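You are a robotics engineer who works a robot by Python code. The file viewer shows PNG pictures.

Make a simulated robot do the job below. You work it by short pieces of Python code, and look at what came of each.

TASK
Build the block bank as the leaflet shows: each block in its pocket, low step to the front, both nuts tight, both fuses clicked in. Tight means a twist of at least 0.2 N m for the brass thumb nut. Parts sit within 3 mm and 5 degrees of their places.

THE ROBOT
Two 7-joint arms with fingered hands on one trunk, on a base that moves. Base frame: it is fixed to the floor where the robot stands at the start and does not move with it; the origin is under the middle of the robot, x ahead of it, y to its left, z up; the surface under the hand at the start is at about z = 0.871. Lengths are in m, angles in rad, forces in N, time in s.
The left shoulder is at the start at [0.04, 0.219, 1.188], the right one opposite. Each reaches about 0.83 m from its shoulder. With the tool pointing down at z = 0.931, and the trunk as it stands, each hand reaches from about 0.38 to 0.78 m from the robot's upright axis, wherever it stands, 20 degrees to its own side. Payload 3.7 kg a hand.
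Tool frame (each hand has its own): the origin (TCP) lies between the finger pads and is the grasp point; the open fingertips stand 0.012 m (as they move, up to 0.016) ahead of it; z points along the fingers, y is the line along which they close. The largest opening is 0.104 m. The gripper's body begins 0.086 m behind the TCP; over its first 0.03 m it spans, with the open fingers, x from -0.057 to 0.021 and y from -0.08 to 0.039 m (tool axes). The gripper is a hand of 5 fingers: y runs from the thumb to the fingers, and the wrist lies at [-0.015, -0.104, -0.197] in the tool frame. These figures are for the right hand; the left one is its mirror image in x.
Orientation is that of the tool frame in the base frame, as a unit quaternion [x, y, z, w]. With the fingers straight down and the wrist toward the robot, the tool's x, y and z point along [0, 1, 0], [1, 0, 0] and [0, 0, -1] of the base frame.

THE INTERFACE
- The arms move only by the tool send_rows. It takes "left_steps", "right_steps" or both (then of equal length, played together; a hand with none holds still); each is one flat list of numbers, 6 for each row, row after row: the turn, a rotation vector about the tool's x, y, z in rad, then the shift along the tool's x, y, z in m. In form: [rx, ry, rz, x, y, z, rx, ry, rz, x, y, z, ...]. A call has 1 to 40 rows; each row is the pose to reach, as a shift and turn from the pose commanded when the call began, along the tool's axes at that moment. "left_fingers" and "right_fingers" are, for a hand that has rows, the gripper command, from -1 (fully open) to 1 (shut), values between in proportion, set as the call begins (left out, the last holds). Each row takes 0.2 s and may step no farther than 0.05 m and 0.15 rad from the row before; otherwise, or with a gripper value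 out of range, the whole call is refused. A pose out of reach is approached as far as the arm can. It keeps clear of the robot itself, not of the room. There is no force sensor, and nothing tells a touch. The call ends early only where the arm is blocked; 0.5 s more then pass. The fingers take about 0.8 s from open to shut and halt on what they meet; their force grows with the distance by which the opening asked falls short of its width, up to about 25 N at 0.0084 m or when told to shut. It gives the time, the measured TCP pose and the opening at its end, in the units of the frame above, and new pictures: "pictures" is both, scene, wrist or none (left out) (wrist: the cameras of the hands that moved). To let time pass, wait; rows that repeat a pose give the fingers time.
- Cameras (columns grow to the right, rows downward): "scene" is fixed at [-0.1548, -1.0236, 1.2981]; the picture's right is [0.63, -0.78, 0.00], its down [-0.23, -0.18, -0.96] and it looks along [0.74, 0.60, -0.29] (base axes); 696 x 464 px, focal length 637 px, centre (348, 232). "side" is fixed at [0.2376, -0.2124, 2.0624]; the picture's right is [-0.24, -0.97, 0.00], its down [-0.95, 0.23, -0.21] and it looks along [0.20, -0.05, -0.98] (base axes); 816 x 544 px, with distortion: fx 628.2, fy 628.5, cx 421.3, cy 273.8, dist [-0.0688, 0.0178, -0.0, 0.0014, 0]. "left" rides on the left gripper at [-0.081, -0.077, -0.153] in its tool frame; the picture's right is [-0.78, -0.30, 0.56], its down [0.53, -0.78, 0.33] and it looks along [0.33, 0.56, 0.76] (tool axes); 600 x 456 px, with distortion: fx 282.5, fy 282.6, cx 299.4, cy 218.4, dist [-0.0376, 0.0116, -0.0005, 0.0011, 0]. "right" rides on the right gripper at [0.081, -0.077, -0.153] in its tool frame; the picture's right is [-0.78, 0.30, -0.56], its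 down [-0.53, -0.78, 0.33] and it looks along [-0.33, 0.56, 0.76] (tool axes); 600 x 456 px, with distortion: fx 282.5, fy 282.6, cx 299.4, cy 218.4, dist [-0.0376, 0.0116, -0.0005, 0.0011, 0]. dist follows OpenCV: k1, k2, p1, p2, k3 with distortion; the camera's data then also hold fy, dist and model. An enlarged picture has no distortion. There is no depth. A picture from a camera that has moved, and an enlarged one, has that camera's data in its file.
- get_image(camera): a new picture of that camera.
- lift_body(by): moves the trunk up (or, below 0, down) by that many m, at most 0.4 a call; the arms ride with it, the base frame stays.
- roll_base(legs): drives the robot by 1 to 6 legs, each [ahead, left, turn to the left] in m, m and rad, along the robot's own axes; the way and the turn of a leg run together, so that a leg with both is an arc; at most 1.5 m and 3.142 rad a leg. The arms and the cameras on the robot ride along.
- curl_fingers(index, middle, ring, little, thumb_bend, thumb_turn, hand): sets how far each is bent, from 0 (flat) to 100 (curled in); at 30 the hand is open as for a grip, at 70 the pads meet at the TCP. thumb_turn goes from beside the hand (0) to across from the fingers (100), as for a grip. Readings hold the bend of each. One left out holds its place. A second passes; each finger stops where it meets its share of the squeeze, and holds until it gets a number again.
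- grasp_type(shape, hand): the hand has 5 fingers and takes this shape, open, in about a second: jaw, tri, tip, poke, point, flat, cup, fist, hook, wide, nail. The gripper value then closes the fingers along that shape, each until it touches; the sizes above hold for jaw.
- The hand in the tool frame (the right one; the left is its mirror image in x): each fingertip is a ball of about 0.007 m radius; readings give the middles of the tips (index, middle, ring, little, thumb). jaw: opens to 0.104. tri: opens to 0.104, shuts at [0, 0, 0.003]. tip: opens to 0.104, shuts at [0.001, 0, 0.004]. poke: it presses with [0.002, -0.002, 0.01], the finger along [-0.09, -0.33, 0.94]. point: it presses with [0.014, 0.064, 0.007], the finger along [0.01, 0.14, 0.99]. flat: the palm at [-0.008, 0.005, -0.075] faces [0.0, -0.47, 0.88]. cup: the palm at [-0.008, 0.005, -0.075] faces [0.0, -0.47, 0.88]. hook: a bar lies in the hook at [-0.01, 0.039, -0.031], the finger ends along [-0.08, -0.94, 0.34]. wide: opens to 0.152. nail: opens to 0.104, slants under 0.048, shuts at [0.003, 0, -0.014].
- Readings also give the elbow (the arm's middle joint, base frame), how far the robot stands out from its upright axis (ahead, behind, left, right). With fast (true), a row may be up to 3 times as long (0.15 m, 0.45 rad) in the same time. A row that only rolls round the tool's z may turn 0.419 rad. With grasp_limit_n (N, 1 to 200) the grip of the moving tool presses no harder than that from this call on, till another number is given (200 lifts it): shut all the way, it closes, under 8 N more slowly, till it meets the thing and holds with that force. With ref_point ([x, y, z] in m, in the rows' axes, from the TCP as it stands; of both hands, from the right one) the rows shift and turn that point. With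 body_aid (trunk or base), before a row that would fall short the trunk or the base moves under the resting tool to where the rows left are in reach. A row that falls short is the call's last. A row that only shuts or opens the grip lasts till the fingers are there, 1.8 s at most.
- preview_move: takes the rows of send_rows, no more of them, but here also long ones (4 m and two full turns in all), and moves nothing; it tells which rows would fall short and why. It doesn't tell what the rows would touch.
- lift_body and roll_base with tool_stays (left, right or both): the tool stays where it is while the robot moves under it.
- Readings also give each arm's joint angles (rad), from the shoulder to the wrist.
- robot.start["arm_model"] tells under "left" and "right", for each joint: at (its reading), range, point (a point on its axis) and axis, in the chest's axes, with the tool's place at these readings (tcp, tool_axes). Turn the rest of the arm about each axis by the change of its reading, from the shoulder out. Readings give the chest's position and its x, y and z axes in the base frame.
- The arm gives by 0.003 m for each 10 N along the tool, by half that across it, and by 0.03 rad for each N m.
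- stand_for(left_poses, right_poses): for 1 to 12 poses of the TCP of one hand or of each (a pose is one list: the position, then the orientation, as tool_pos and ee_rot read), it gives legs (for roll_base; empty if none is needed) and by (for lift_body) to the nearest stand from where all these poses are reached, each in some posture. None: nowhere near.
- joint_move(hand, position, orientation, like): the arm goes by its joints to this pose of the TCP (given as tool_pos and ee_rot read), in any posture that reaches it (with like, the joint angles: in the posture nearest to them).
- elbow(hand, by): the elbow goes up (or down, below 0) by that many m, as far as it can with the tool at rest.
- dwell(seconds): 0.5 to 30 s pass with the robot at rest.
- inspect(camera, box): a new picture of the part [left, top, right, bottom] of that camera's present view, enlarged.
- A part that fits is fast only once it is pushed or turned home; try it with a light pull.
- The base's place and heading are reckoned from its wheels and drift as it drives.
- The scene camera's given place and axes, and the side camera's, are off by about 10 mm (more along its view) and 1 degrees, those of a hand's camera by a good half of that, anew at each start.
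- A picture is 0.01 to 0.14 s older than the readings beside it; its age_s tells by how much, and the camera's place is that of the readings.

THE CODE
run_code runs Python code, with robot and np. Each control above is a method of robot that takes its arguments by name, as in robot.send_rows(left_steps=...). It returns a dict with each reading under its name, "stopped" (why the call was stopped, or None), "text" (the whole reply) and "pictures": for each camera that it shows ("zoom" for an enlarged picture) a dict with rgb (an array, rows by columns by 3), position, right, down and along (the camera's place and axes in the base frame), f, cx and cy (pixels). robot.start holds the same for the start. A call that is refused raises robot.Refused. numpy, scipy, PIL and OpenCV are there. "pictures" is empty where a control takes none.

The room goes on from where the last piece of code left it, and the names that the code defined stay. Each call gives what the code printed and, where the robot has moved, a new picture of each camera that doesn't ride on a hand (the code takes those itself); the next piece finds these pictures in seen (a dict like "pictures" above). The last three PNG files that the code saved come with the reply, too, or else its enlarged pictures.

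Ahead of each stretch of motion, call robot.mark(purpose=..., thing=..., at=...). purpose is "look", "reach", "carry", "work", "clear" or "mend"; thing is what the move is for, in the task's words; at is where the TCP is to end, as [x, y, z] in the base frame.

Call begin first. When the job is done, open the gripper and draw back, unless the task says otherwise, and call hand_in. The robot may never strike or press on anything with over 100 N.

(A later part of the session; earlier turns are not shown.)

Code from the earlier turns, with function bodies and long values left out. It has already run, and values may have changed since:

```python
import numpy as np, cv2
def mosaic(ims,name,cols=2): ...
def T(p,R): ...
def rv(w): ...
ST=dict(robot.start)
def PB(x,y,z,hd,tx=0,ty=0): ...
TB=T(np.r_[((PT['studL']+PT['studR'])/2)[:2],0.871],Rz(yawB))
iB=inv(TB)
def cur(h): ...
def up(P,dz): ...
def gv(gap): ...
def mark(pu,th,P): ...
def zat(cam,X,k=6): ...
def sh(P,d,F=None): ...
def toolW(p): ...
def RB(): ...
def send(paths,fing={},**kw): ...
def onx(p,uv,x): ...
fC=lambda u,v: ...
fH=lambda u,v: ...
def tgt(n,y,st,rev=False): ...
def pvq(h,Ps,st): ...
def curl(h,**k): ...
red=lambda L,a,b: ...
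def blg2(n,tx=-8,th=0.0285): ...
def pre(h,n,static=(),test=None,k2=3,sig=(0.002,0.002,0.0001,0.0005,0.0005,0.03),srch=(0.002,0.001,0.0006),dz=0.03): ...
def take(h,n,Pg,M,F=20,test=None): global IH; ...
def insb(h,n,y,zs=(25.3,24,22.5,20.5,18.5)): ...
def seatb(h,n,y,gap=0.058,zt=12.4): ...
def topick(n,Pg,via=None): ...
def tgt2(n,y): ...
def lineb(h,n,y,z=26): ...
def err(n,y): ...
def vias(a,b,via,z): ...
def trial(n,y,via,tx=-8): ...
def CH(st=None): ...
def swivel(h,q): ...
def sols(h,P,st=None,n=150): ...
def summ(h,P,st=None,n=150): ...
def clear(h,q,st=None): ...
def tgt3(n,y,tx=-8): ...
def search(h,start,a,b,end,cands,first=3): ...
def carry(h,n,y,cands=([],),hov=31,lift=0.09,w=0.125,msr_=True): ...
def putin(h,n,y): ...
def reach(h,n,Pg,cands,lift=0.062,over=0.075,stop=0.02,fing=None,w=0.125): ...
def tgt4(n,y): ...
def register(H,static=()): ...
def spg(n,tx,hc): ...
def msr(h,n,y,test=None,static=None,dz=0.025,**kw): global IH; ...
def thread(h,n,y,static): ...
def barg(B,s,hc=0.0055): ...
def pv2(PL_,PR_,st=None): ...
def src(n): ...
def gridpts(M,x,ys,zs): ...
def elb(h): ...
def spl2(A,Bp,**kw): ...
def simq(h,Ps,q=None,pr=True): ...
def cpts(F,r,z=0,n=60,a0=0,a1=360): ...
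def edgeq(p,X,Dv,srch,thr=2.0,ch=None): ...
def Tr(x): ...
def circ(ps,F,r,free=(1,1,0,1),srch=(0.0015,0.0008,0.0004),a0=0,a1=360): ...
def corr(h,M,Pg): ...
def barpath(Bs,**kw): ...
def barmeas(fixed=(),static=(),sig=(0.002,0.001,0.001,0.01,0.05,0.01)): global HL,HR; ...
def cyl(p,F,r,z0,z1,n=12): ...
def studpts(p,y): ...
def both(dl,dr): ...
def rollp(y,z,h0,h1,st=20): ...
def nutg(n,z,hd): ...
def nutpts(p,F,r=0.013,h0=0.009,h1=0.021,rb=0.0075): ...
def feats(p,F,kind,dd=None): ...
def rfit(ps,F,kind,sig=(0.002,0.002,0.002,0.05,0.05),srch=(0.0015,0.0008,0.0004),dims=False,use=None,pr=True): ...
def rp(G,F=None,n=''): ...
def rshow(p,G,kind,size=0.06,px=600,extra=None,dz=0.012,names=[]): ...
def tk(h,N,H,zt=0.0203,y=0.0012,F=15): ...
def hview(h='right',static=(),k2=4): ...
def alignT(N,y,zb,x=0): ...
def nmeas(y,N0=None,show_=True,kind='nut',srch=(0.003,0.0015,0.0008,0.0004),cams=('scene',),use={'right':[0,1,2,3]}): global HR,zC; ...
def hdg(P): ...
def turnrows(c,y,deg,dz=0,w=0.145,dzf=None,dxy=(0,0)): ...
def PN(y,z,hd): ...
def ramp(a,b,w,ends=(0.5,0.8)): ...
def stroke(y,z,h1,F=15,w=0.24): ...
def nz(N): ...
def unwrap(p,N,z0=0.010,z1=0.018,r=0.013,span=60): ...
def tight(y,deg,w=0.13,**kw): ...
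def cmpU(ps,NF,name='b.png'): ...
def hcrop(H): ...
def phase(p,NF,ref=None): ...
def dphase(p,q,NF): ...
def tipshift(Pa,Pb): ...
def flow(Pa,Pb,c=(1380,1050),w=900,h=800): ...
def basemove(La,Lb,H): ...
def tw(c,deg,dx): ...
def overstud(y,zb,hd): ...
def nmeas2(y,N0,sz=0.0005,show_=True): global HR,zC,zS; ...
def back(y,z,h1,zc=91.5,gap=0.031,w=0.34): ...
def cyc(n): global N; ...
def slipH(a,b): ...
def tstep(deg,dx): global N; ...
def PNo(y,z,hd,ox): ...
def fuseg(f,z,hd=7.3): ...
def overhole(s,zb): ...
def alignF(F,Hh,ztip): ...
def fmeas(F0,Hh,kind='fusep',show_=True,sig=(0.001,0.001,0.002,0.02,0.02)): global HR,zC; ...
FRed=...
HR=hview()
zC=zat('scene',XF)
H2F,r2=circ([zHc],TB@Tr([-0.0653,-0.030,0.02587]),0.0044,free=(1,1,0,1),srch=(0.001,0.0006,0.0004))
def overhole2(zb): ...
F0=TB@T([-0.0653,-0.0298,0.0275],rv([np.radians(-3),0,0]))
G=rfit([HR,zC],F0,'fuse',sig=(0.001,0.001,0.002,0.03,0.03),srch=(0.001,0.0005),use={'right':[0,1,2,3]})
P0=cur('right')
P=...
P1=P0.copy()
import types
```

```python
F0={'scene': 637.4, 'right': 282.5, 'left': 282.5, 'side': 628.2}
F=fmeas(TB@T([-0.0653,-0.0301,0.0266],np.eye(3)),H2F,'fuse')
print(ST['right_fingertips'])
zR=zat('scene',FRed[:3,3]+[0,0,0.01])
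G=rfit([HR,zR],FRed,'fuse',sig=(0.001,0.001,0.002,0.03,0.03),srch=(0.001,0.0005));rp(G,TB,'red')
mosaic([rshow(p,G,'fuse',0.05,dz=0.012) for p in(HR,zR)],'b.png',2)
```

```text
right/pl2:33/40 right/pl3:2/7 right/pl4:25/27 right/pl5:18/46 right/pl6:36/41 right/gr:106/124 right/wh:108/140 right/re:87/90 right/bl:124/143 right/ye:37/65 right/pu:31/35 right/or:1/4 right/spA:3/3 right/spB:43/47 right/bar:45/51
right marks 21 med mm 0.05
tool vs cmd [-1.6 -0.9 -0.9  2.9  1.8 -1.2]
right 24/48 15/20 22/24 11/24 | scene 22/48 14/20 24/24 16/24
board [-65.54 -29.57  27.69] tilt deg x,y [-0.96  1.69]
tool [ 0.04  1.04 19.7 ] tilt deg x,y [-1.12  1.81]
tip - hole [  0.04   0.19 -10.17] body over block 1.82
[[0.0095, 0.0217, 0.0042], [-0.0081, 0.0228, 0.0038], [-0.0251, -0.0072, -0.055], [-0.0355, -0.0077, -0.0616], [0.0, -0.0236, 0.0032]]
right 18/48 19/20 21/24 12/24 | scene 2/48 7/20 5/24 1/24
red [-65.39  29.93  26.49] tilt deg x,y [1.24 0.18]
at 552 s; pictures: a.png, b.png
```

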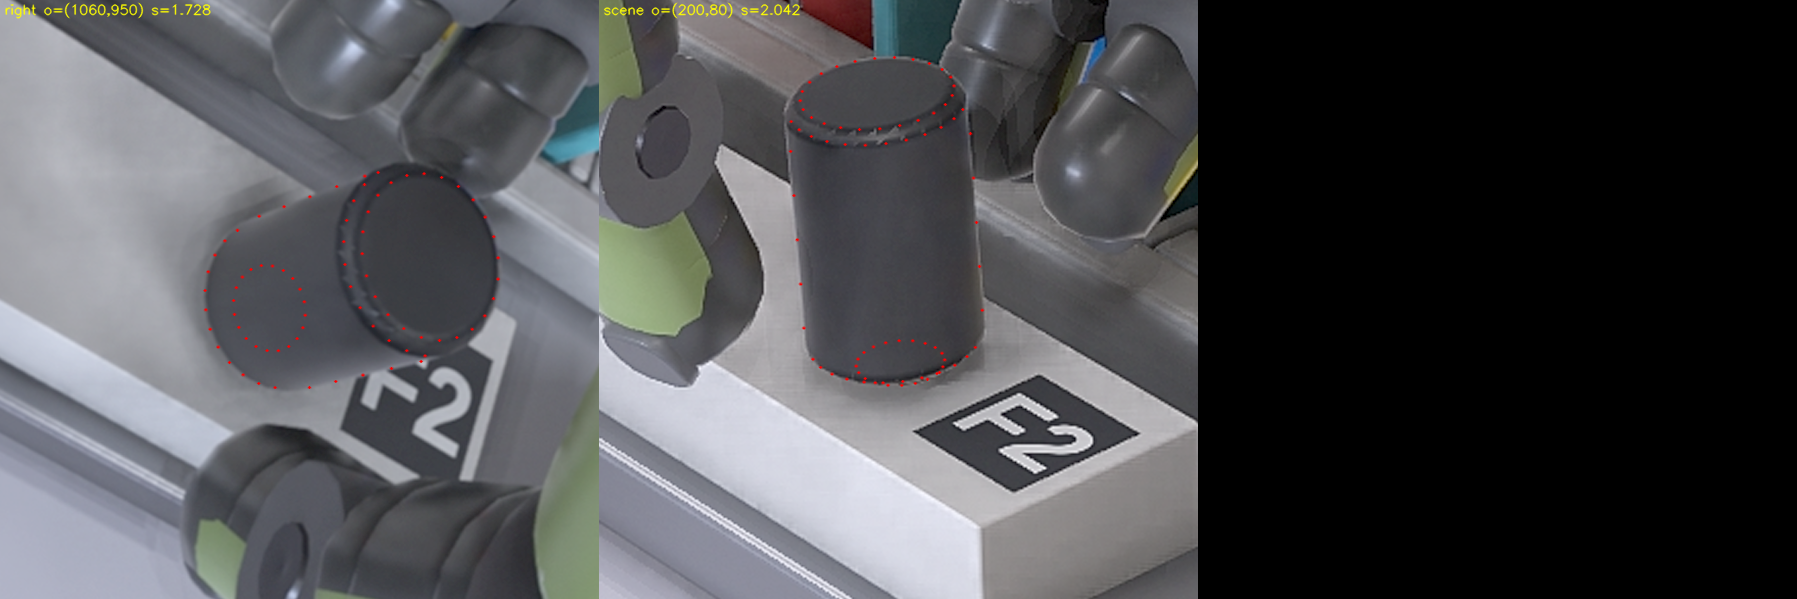

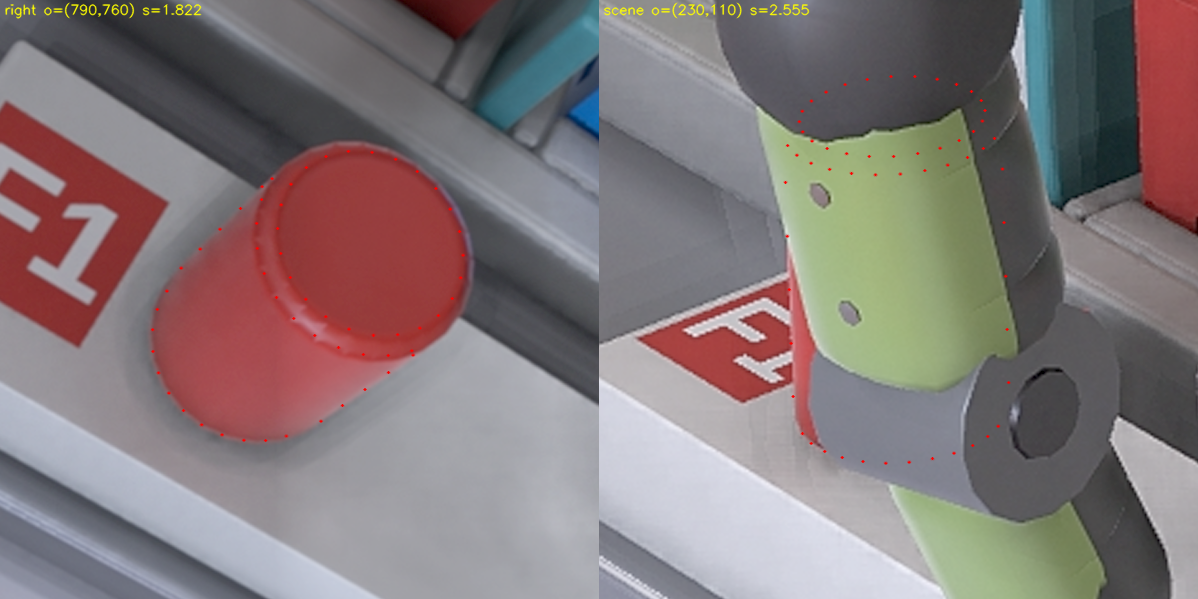

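```python
P0=cur('right');P1=sh(P0,(0.5,0,0))
mark('mend','black fuse',sh(P1,(0,0,15)))
send({'right':[P1]},{'right':1},grasp_limit_n=3)
print(ST['right_fingertips'])
send({'right':[sh(P1,(0,0,2)),sh(P1,(0,0,5))]})
F=fmeas(up(F,0.002),H2F,'fuse',sig=(0.001,0.001,0.003,0.03,0.03))
print(ST['right_fingertips'])
```

```text
right t 552.9 meas-cmd mm [-0.7 -1.1  0.9] mrad [3. 1. 1.] gap 0.013
[[0.0091, 0.011, 0.005], [-0.0089, 0.0121, 0.0032], [-0.0251, -0.0065, -0.0575], [-0.0358, -0.009, -0.0647], [0.0, -0.0152, 0.0034]]
right t 553.8 meas-cmd mm [-0.7 -2.5 -1. ] mrad [ 1. -0.  1.] gap 0.013
right/pl2:11/13 right/pl3:7/11 right/pl4:26/28 right/pl5:22/48 right/pl6:36/43 right/gr:110/131 right/wh:111/142 right/re:84/86 right/bl:126/143 right/ye:40/71 right/pu:31/38 right/or:5/8 right/spA:0/2 right/spB:47/52 right/bar:44/54
right marks 23 med mm 0.04
tool vs cmd [-1.8 -0.3  0.7  2.7  1.2 -1.7]
right 29/48 4/20 16/24 9/24 | scene 26/48 9/20 23/24 18/24
board [-65.45 -30.09  28.01] tilt deg x,y [-0.47  0.22]
tool [-0.18  0.11 22.86] tilt deg x,y [0.38 1.31]
tip - hole [ 0.02 -0.02 -9.86] body over block 2.14
[[0.0101, 0.0104, 0.0044], [-0.0094, 0.014, 0.0042], [-0.0253, -0.0062, -0.0601], [-0.0362, -0.0072, -0.0655], [0.0, -0.0152, 0.0034]]
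at 554 s; pictures: scene, side, a.png
```

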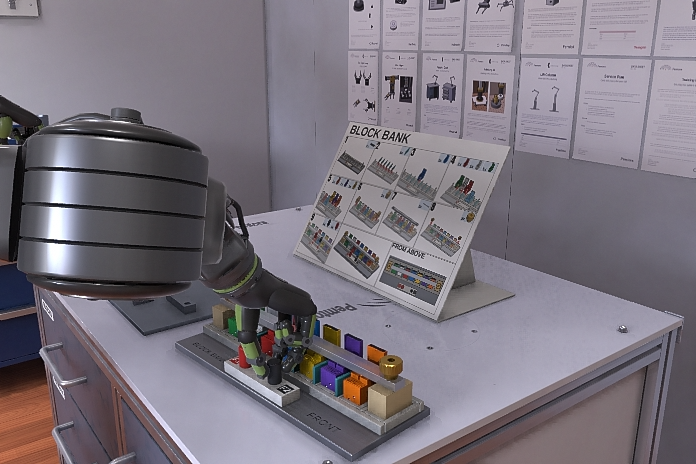

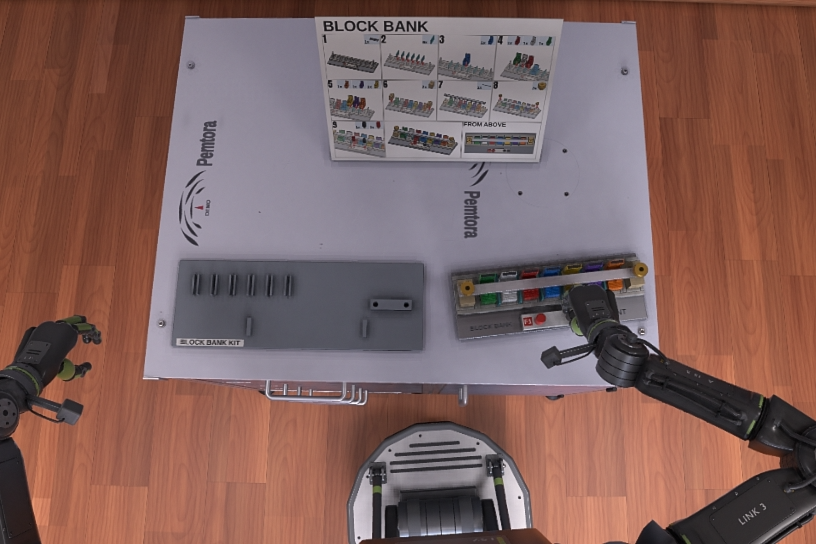

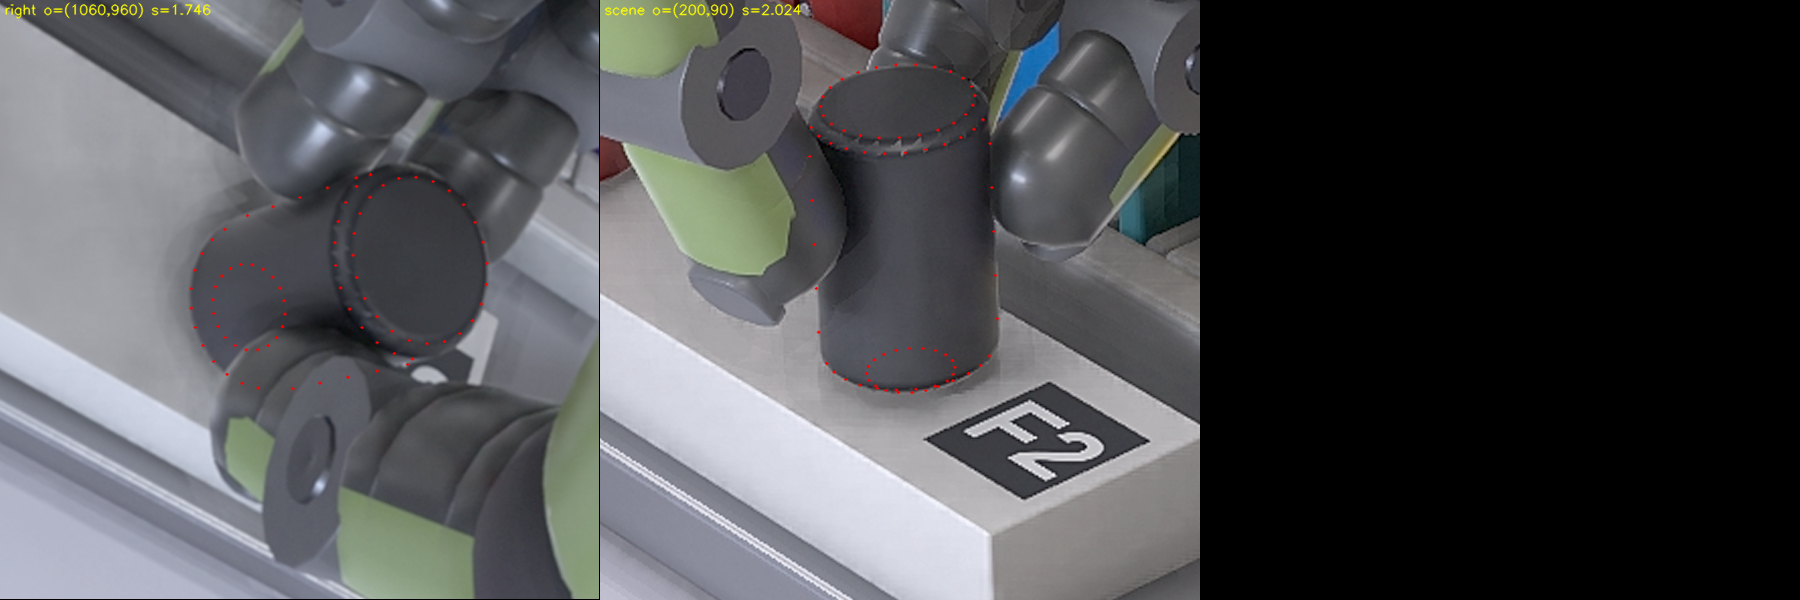

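```python
P1=cur('right')
send({'right':[P1]},{'right':1},grasp_limit_n=18)
print(ST['right_fingertips'])
send({'right':[sh(P1,(0,0,1.5)),sh(P1,(0,0,3.5))]})
F=fmeas(up(F,0.002),H2F,'fuse',sig=(0.001,0.001,0.003,0.03,0.03))
print(ST['right_fingertips'])
```

```text
right t 554.4 meas-cmd mm [-1.1 -2.7 -1.1] mrad [1. 3. 1.] gap 0.0109
[[0.0105, 0.0087, 0.0042], [-0.0096, 0.0123, 0.004], [-0.0255, -0.0054, -0.0619], [-0.0371, -0.0071, -0.0683], [0.0011, -0.0128, 0.002]]
right t 555.2 meas-cmd mm [-0.3 -2.4 -2.6] mrad [3. 4. 1.] gap 0.0091
right/pl2:6/8 right/pl3:15/19 right/pl4:30/32 right/pl5:25/48 right/pl6:35/42 right/gr:109/133 right/wh:109/140 right/re:72/75 right/bl:127/144 right/ye:46/78 right/pu:35/42 right/or:2/7 right/spA:2/5 right/spB:49/55 right/bar:43/56
right marks 23 med mm 0.03
tool vs cmd [-2.2 -0.5  2.2  5.2  2.2 -1. ]
right 27/48 4/20 9/24 6/24 | scene 25/48 6/20 24/24 17/24
board [-65.47 -30.69  28.71] tilt deg x,y [ 0.63 -0.84]
tool [-0.4   0.37 24.15] tilt deg x,y [1.39 0.35]
tip - hole [-0.23 -0.4  -9.16] body over block 2.84
[[0.0084, 0.009, 0.0041], [-0.0096, 0.0123, 0.004], [-0.0255, -0.0051, -0.0651], [-0.0371, -0.0046, -0.0708], [0.0002, -0.0132, 0.0013]]
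at 555 s; pictures: scene, side, a.png
```

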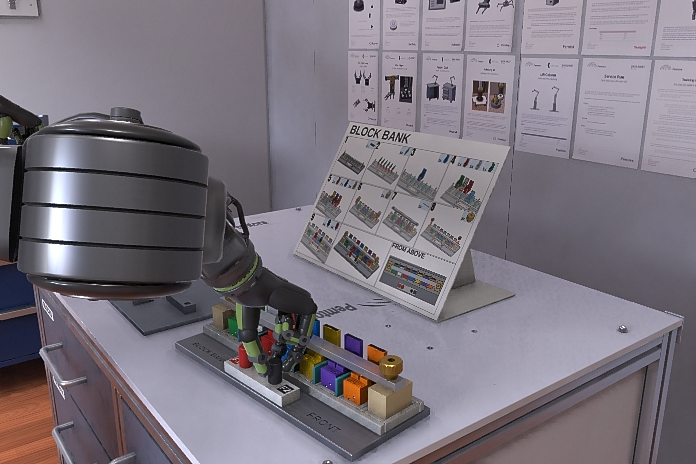

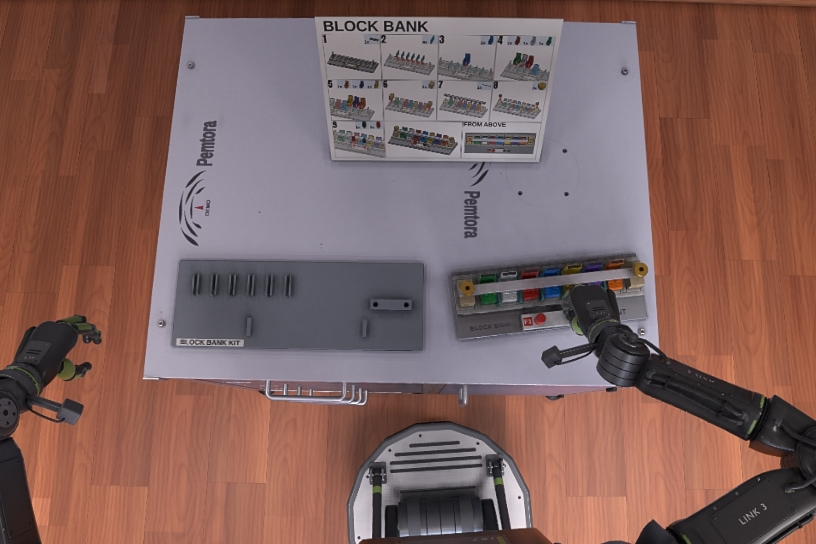

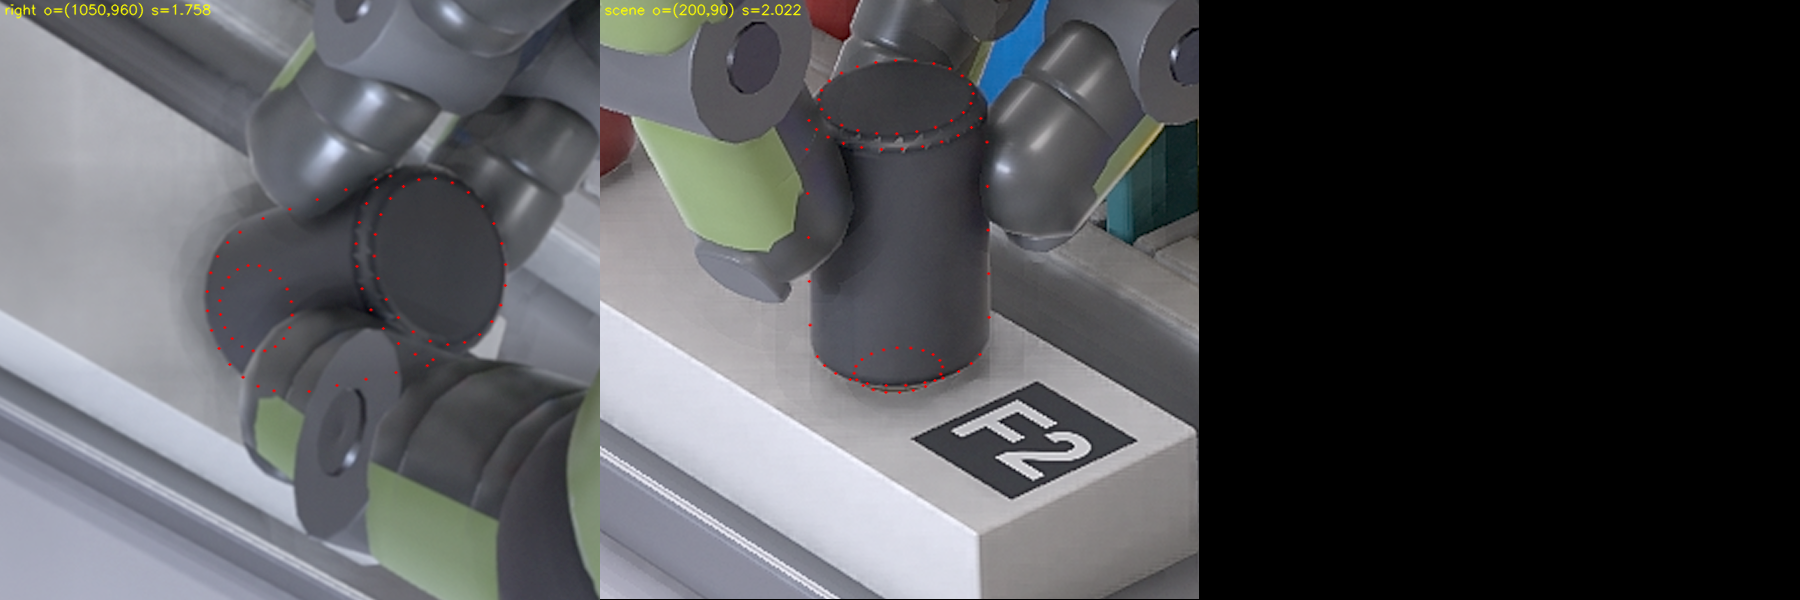

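```python
P1=cur('right')
send({'right':[sh(P1,(0,0.7,2.0))]})
F=fmeas(up(F,0.001),H2F,'fuse',sig=(0.001,0.001,0.003,0.03,0.03))
print(ST['right_fingertips'])
```

```text
right t 555.9 meas-cmd mm [-1.2 -1.9 -1.2] mrad [ 2. -2.  1.] gap 0.0091
right/pl2:3/3 right/pl3:15/18 right/pl4:25/27 right/pl5:17/44 right/pl6:34/40 right/gr:116/142 right/wh:108/140 right/re:82/88 right/bl:125/144 right/ye:44/75 right/pu:28/38 right/or:5/8 right/spA:3/8 right/spB:58/65 right/bar:40/54
right marks 23 med mm 0.04
tool vs cmd [-2.3 -0.6 -0.2  0.4  2.3 -1.1]
right 9/48 4/20 9/24 7/24 | scene 3/48 1/20 8/24 3/24
board [-65.13 -31.38  29.78] tilt deg x,y [ 0.74 -1.98]
tool [-1.75  0.63 27.47] tilt deg x,y [ 2.52 -0.03]
tip - hole [ 0.09 -0.85 -8.08] body over block 3.91
[[0.0089, 0.0077, 0.0038], [-0.0096, 0.0123, 0.004], [-0.0255, -0.0051, -0.0651], [-0.0371, -0.0046, -0.0708], [0.0002, -0.0132, 0.0013]]
at 556 s; pictures: scene, side, a.png
```

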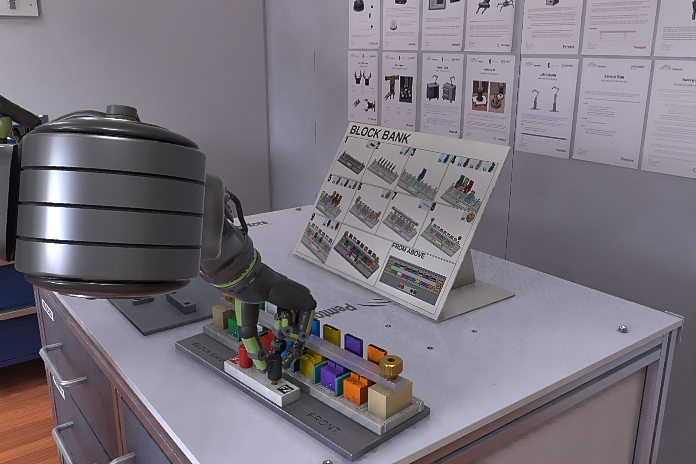

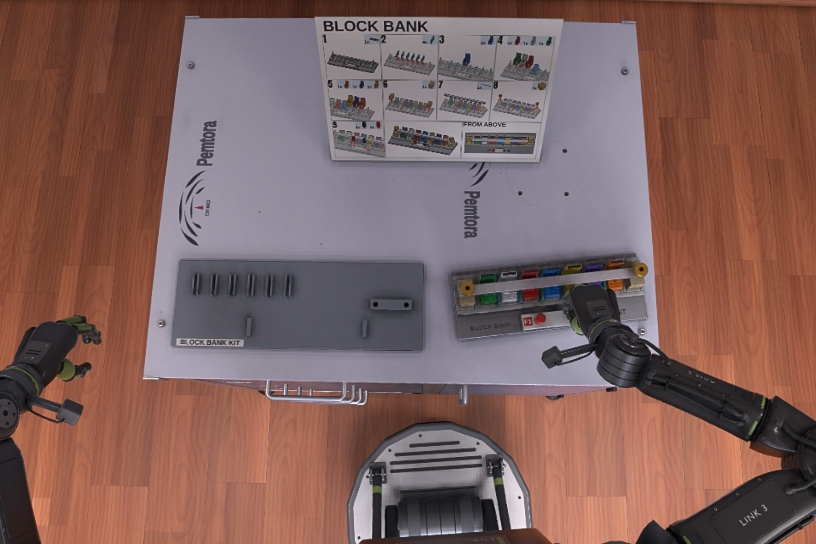

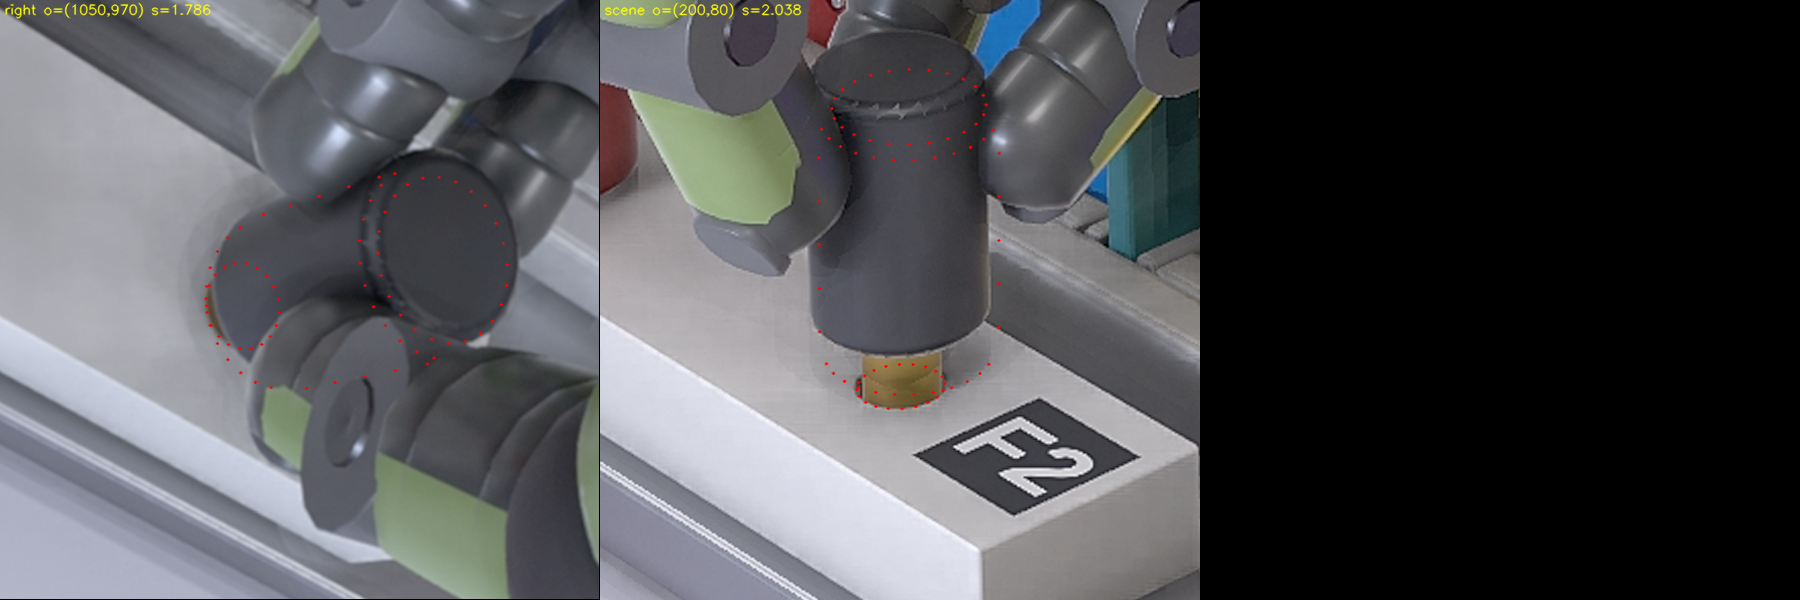

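```python
G=rfit([HR,zC],TB@T([-0.0653,-0.0301,0.0338],np.eye(3)),'fuse',sig=(0.001,0.001,0.003,0.03,0.03),srch=(0.002,0.001,0.0005));rp(G,TB,'board');rp(G,toolW(HR),'tool')
P1=cur('right');P2=sh(P1,(0,0,8))
mark('mend','black fuse',P2)
send({'right':[sh(P1,(0,0,4)),P2]})
F=fmeas(up(G,0.008),H2F,'fusep',sig=(0.001,0.001,0.002,0.03,0.03))
print(ST['right_fingertips'])
```

```text
right 27/48 5/20 14/24 13/24 | scene 22/48 7/20 24/24 11/24
board [-65.33 -30.19  33.68] tilt deg x,y [ 0.57 -0.51]
tool [-0.59  0.38 23.57] tilt deg x,y [1.05 0.15]
right t 557.2 meas-cmd mm [ 0.  -0.4  0.3] mrad [1. 3. 1.] gap 0.0102
right/pl3:15/17 right/pl4:26/28 right/pl5:21/44 right/pl6:34/38 right/gr:120/145 right/wh:108/142 right/re:74/80 right/bl:129/147 right/ye:43/75 right/pu:34/47 right/or:8/14 right/spA:3/12 right/spB:59/66 right/bar:49/61
right marks 24 med mm 0.04
tool vs cmd [-0.8 -0.9 -0.2  2.4  1.7 -1. ]
right 31/48 3/20 4/24 9/24 0/20 0/24 | scene 28/48 7/20 24/24 16/24 20/20 24/24
board [-65.81 -29.17  42.04] tilt deg x,y [0.61 0.16]
tool [-0.99  0.26 23.22] tilt deg x,y [0.42 0.22]
tip - hole [-0.56  0.92  4.17] body over block 16.17
[[0.0091, 0.0091, 0.0036], [-0.0096, 0.0123, 0.004], [-0.0245, -0.0043, -0.0657], [-0.0371, -0.0046, -0.0708], [0.0002, -0.0132, 0.0013]]
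at 557 s; pictures: scene, side, a.png
```

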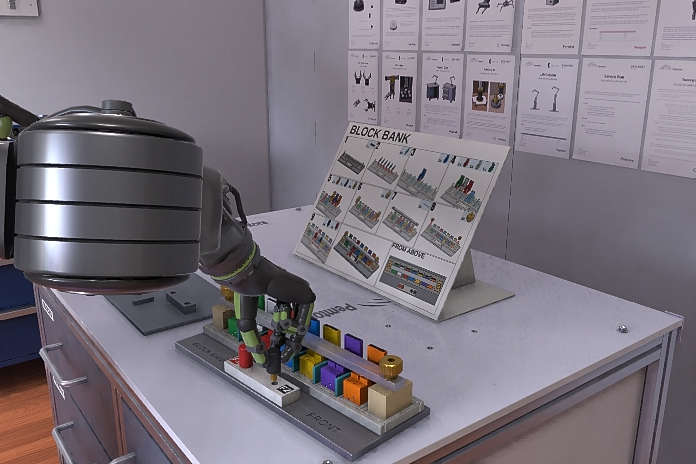

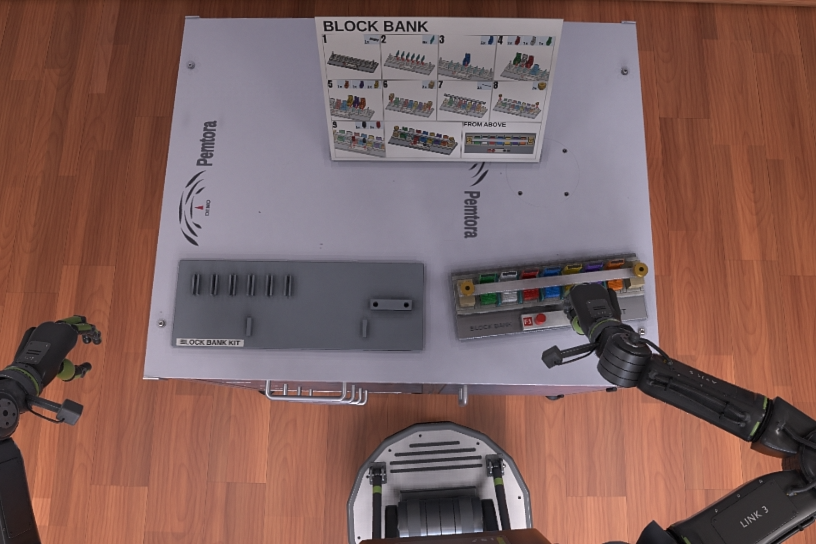

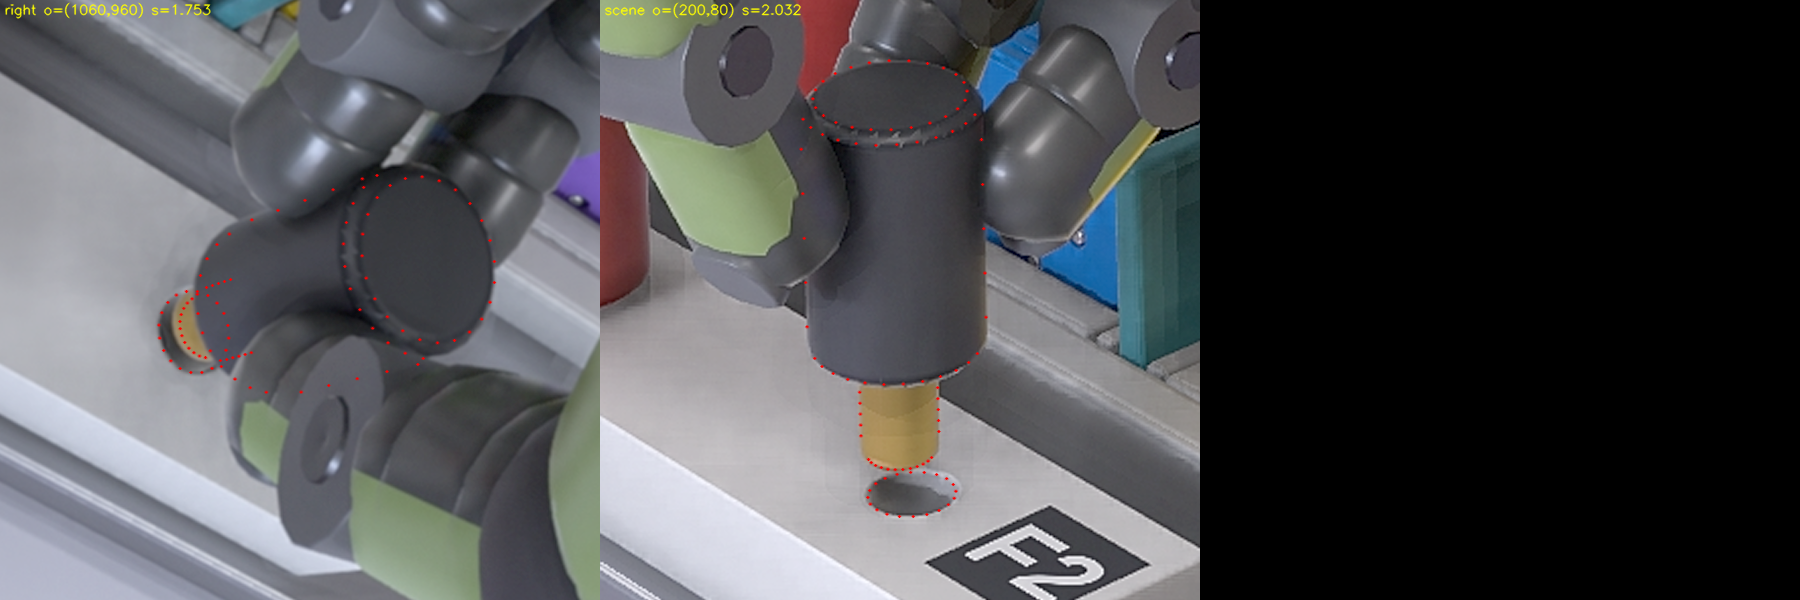

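```python
P1=cur('right');P2=sh(P1,(0.5,-1.0,-13.0))
mark('mend','black fuse',sh(P1,(0.5,-1,-21)))
send({'right':[sh(P1,(0.5,-1.0,-1.5)),sh(P1,(0.5,-1.0,-3.8)),sh(P1,(0.5,-1.0,-6.5)),sh(P1,(0.5,-1.0,-10)),P2]})
F=fmeas(TB@T([-0.0653,-0.0301,0.030],np.eye(3)),H2F,'fuse',sig=(0.001,0.001,0.003,0.03,0.03))
print(ST['right_fingertips'])
```

```text
right t 558.7 meas-cmd mm [-0.2  0.7  2.3] mrad [ 2. -2.  3.] gap 0.0098
right/pl2:13/15 right/pl3:16/19 right/pl4:27/29 right/pl5:14/48 right/pl6:37/43 right/gr:114/140 right/wh:108/140 right/re:75/81 right/bl:126/143 right/ye:40/73 right/pu:32/38 right/or:2/8 right/spA:1/6 right/spB:57/61 right/bar:40/58
right marks 23 med mm 0.05
tool vs cmd [-0.8 -0.5 -2.7 -0.3  0.8 -1.8]
right 25/48 2/20 16/24 5/24 | scene 23/48 7/20 24/24 10/24
board [-64.97 -30.24  31.98] tilt deg x,y [0.11 0.01]
tool [-1.07  0.18 22.77] tilt deg x,y [0.62 0.56]
tip - hole [ 0.38 -0.13 -5.89] body over block 6.11
[[0.0079, 0.0073, 0.0041], [-0.0096, 0.0123, 0.004], [-0.0245, -0.0043, -0.0657], [-0.0371, -0.0046, -0.0708], [-0.0006, -0.0128, 0.0018]]
at 559 s; pictures: scene, side, a.png
```

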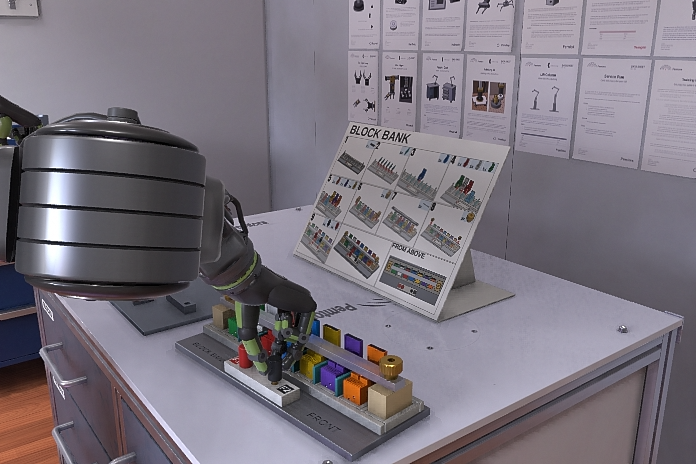

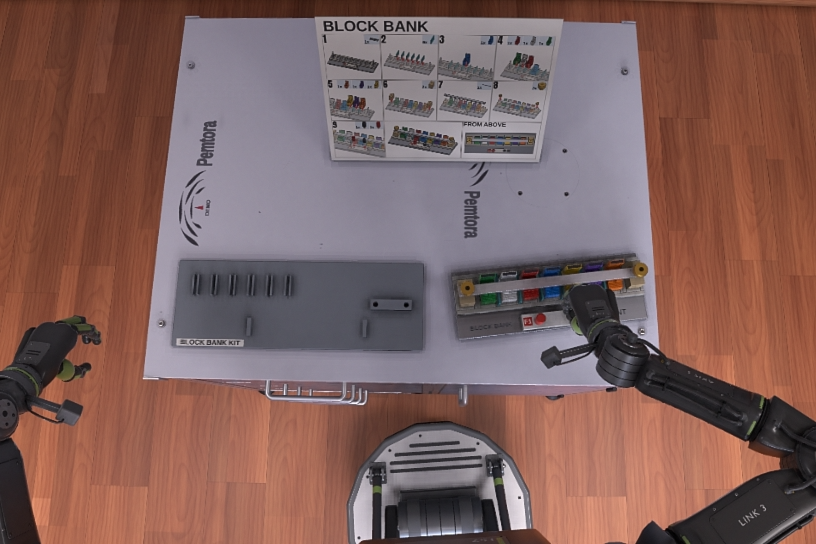

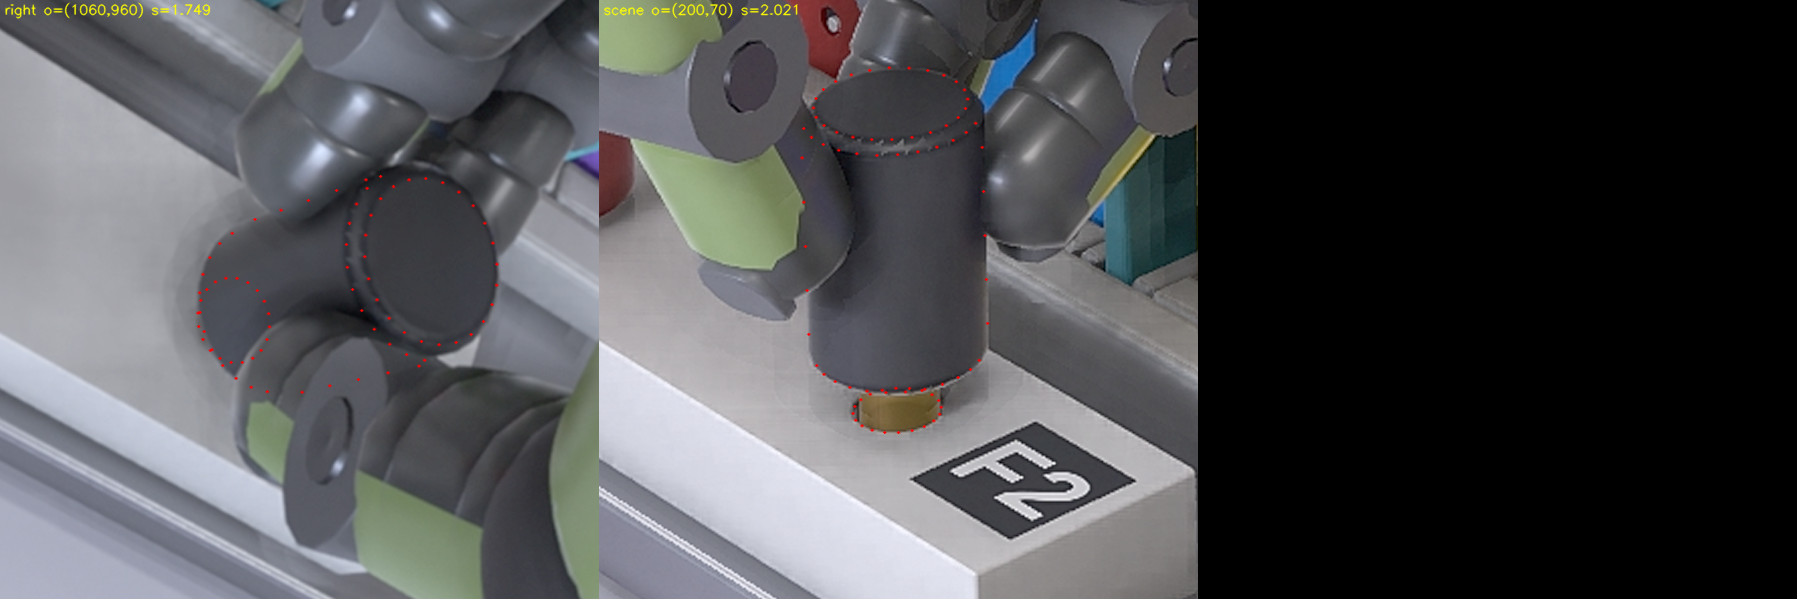

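```python
P1=cur('right');d=np.array((-0.5,1.2,-10.3));P2=sh(P1,d)
mark('work','black fuse',P2)
send({'right':[sh(P1,d*k) for k in(0.25,0.5,0.75,1)]})
F=fmeas(TB@T([-0.0653,-0.0301,0.0264],np.eye(3)),H2F,'fuse',sig=(0.001,0.001,0.003,0.03,0.03))
print(ST['right_fingertips'])
```

```text
right t 559.8 meas-cmd mm [ 0.2 -0.1  5.6] mrad [ 0. -9.  3.] gap 0.0097
right/pl2:16/19 right/pl3:6/12 right/pl4:27/29 right/pl5:25/47 right/pl6:36/43 right/gr:108/130 right/wh:110/140 right/re:79/83 right/bl:121/142 right/ye:38/68 right/pu:31/34 right/or:1/3 right/spA:0/2 right/spB:51/52 right/bar:43/54
right marks 23 med mm 0.04
tool vs cmd [-1.  -0.3 -6.9 -5.7  1.7 -2.1]
right 23/48 3/20 17/24 16/24 | scene 20/48 7/20 24/24 5/24
board [-65.16 -29.86  26.36] tilt deg x,y [1.39 0.16]
tool [-1.79  0.04 22.27] tilt deg x,y [ 0.42 -1.03]
tip - hole [ -0.07   0.22 -11.51] body over block 0.49
[[0.0079, 0.0073, 0.0041], [-0.0104, 0.0126, 0.0033], [-0.0245, -0.0043, -0.0657], [-0.0371, -0.0046, -0.0708], [-0.0006, -0.0128, 0.0018]]
at 560 s; pictures: scene, side, a.png
```

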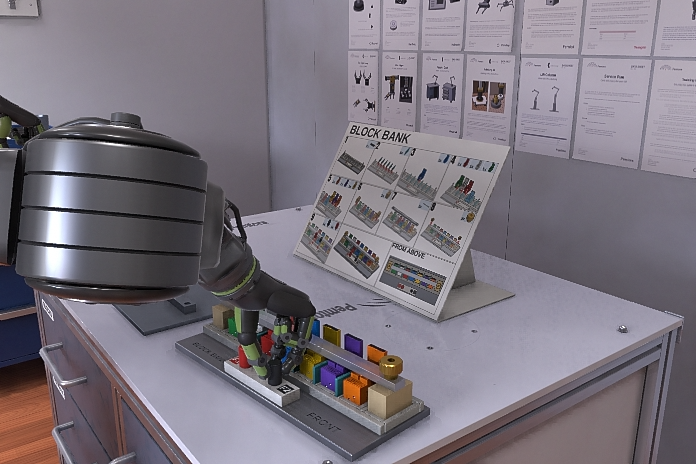

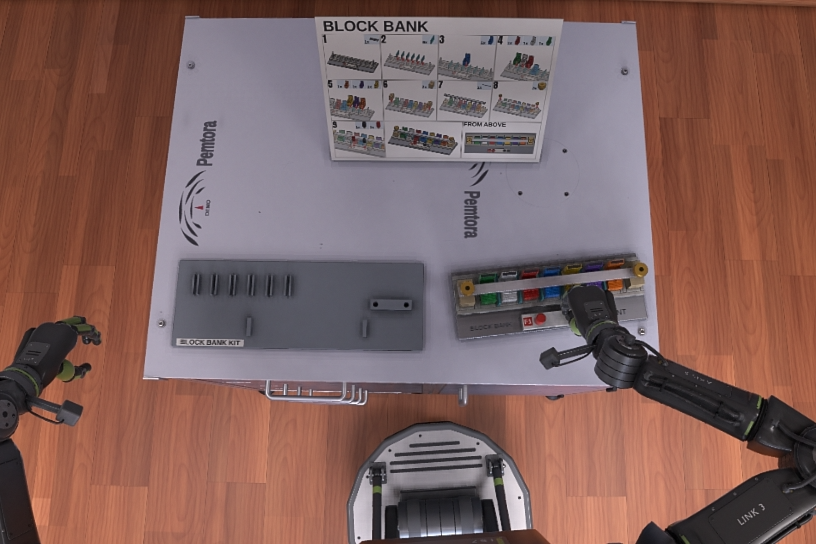

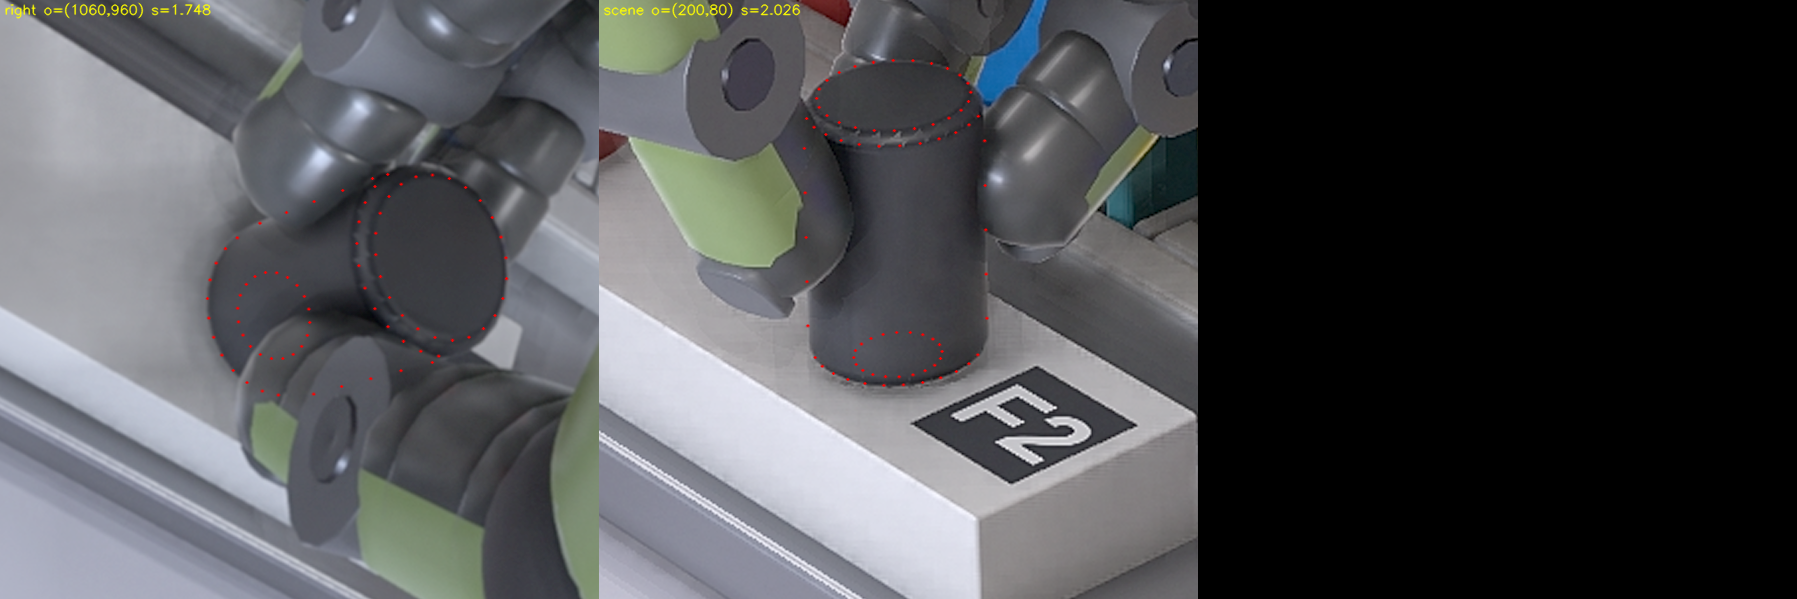

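```python
P1=cur('right');d=np.array((0.0,-0.5,10.6));P2=sh(P1,d)
mark('work','black fuse',P2)
send({'right':[sh(P1,d*k) for k in(0.4,0.75,1)]})
F=fmeas(TB@T([-0.0653,-0.0301,0.0277],np.eye(3)),H2F,'fuse',sig=(0.001,0.001,0.003,0.03,0.03))
```

```text
right t 560.9 meas-cmd mm [-0.2  0.1 -1.8] mrad [1. 3. 1.] gap 0.0087
right/pl2:18/22 right/pl3:11/15 right/pl4:27/29 right/pl5:13/48 right/pl6:35/41 right/gr:109/130 right/wh:107/140 right/re:83/85 right/bl:125/143 right/ye:39/68 right/pu:32/40 right/or:1/5 right/spA:0/4 right/spB:49/52 right/bar:44/54
right marks 23 med mm 0.05
tool vs cmd [-1.6 -0.5  2.3  3.3  1.4 -1.4]
right 25/48 4/20 19/24 12/24 | scene 18/48 5/20 24/24 7/24
board [-65.34 -30.03  26.3 ] tilt deg x,y [ 0.88 -0.7 ]
tool [-0.71  0.46 23.77] tilt deg x,y [1.29 0.  ]
tip - hole [ -0.15   0.24 -11.56] body over block 0.43
at 561 s; pictures: scene, side, a.png
```

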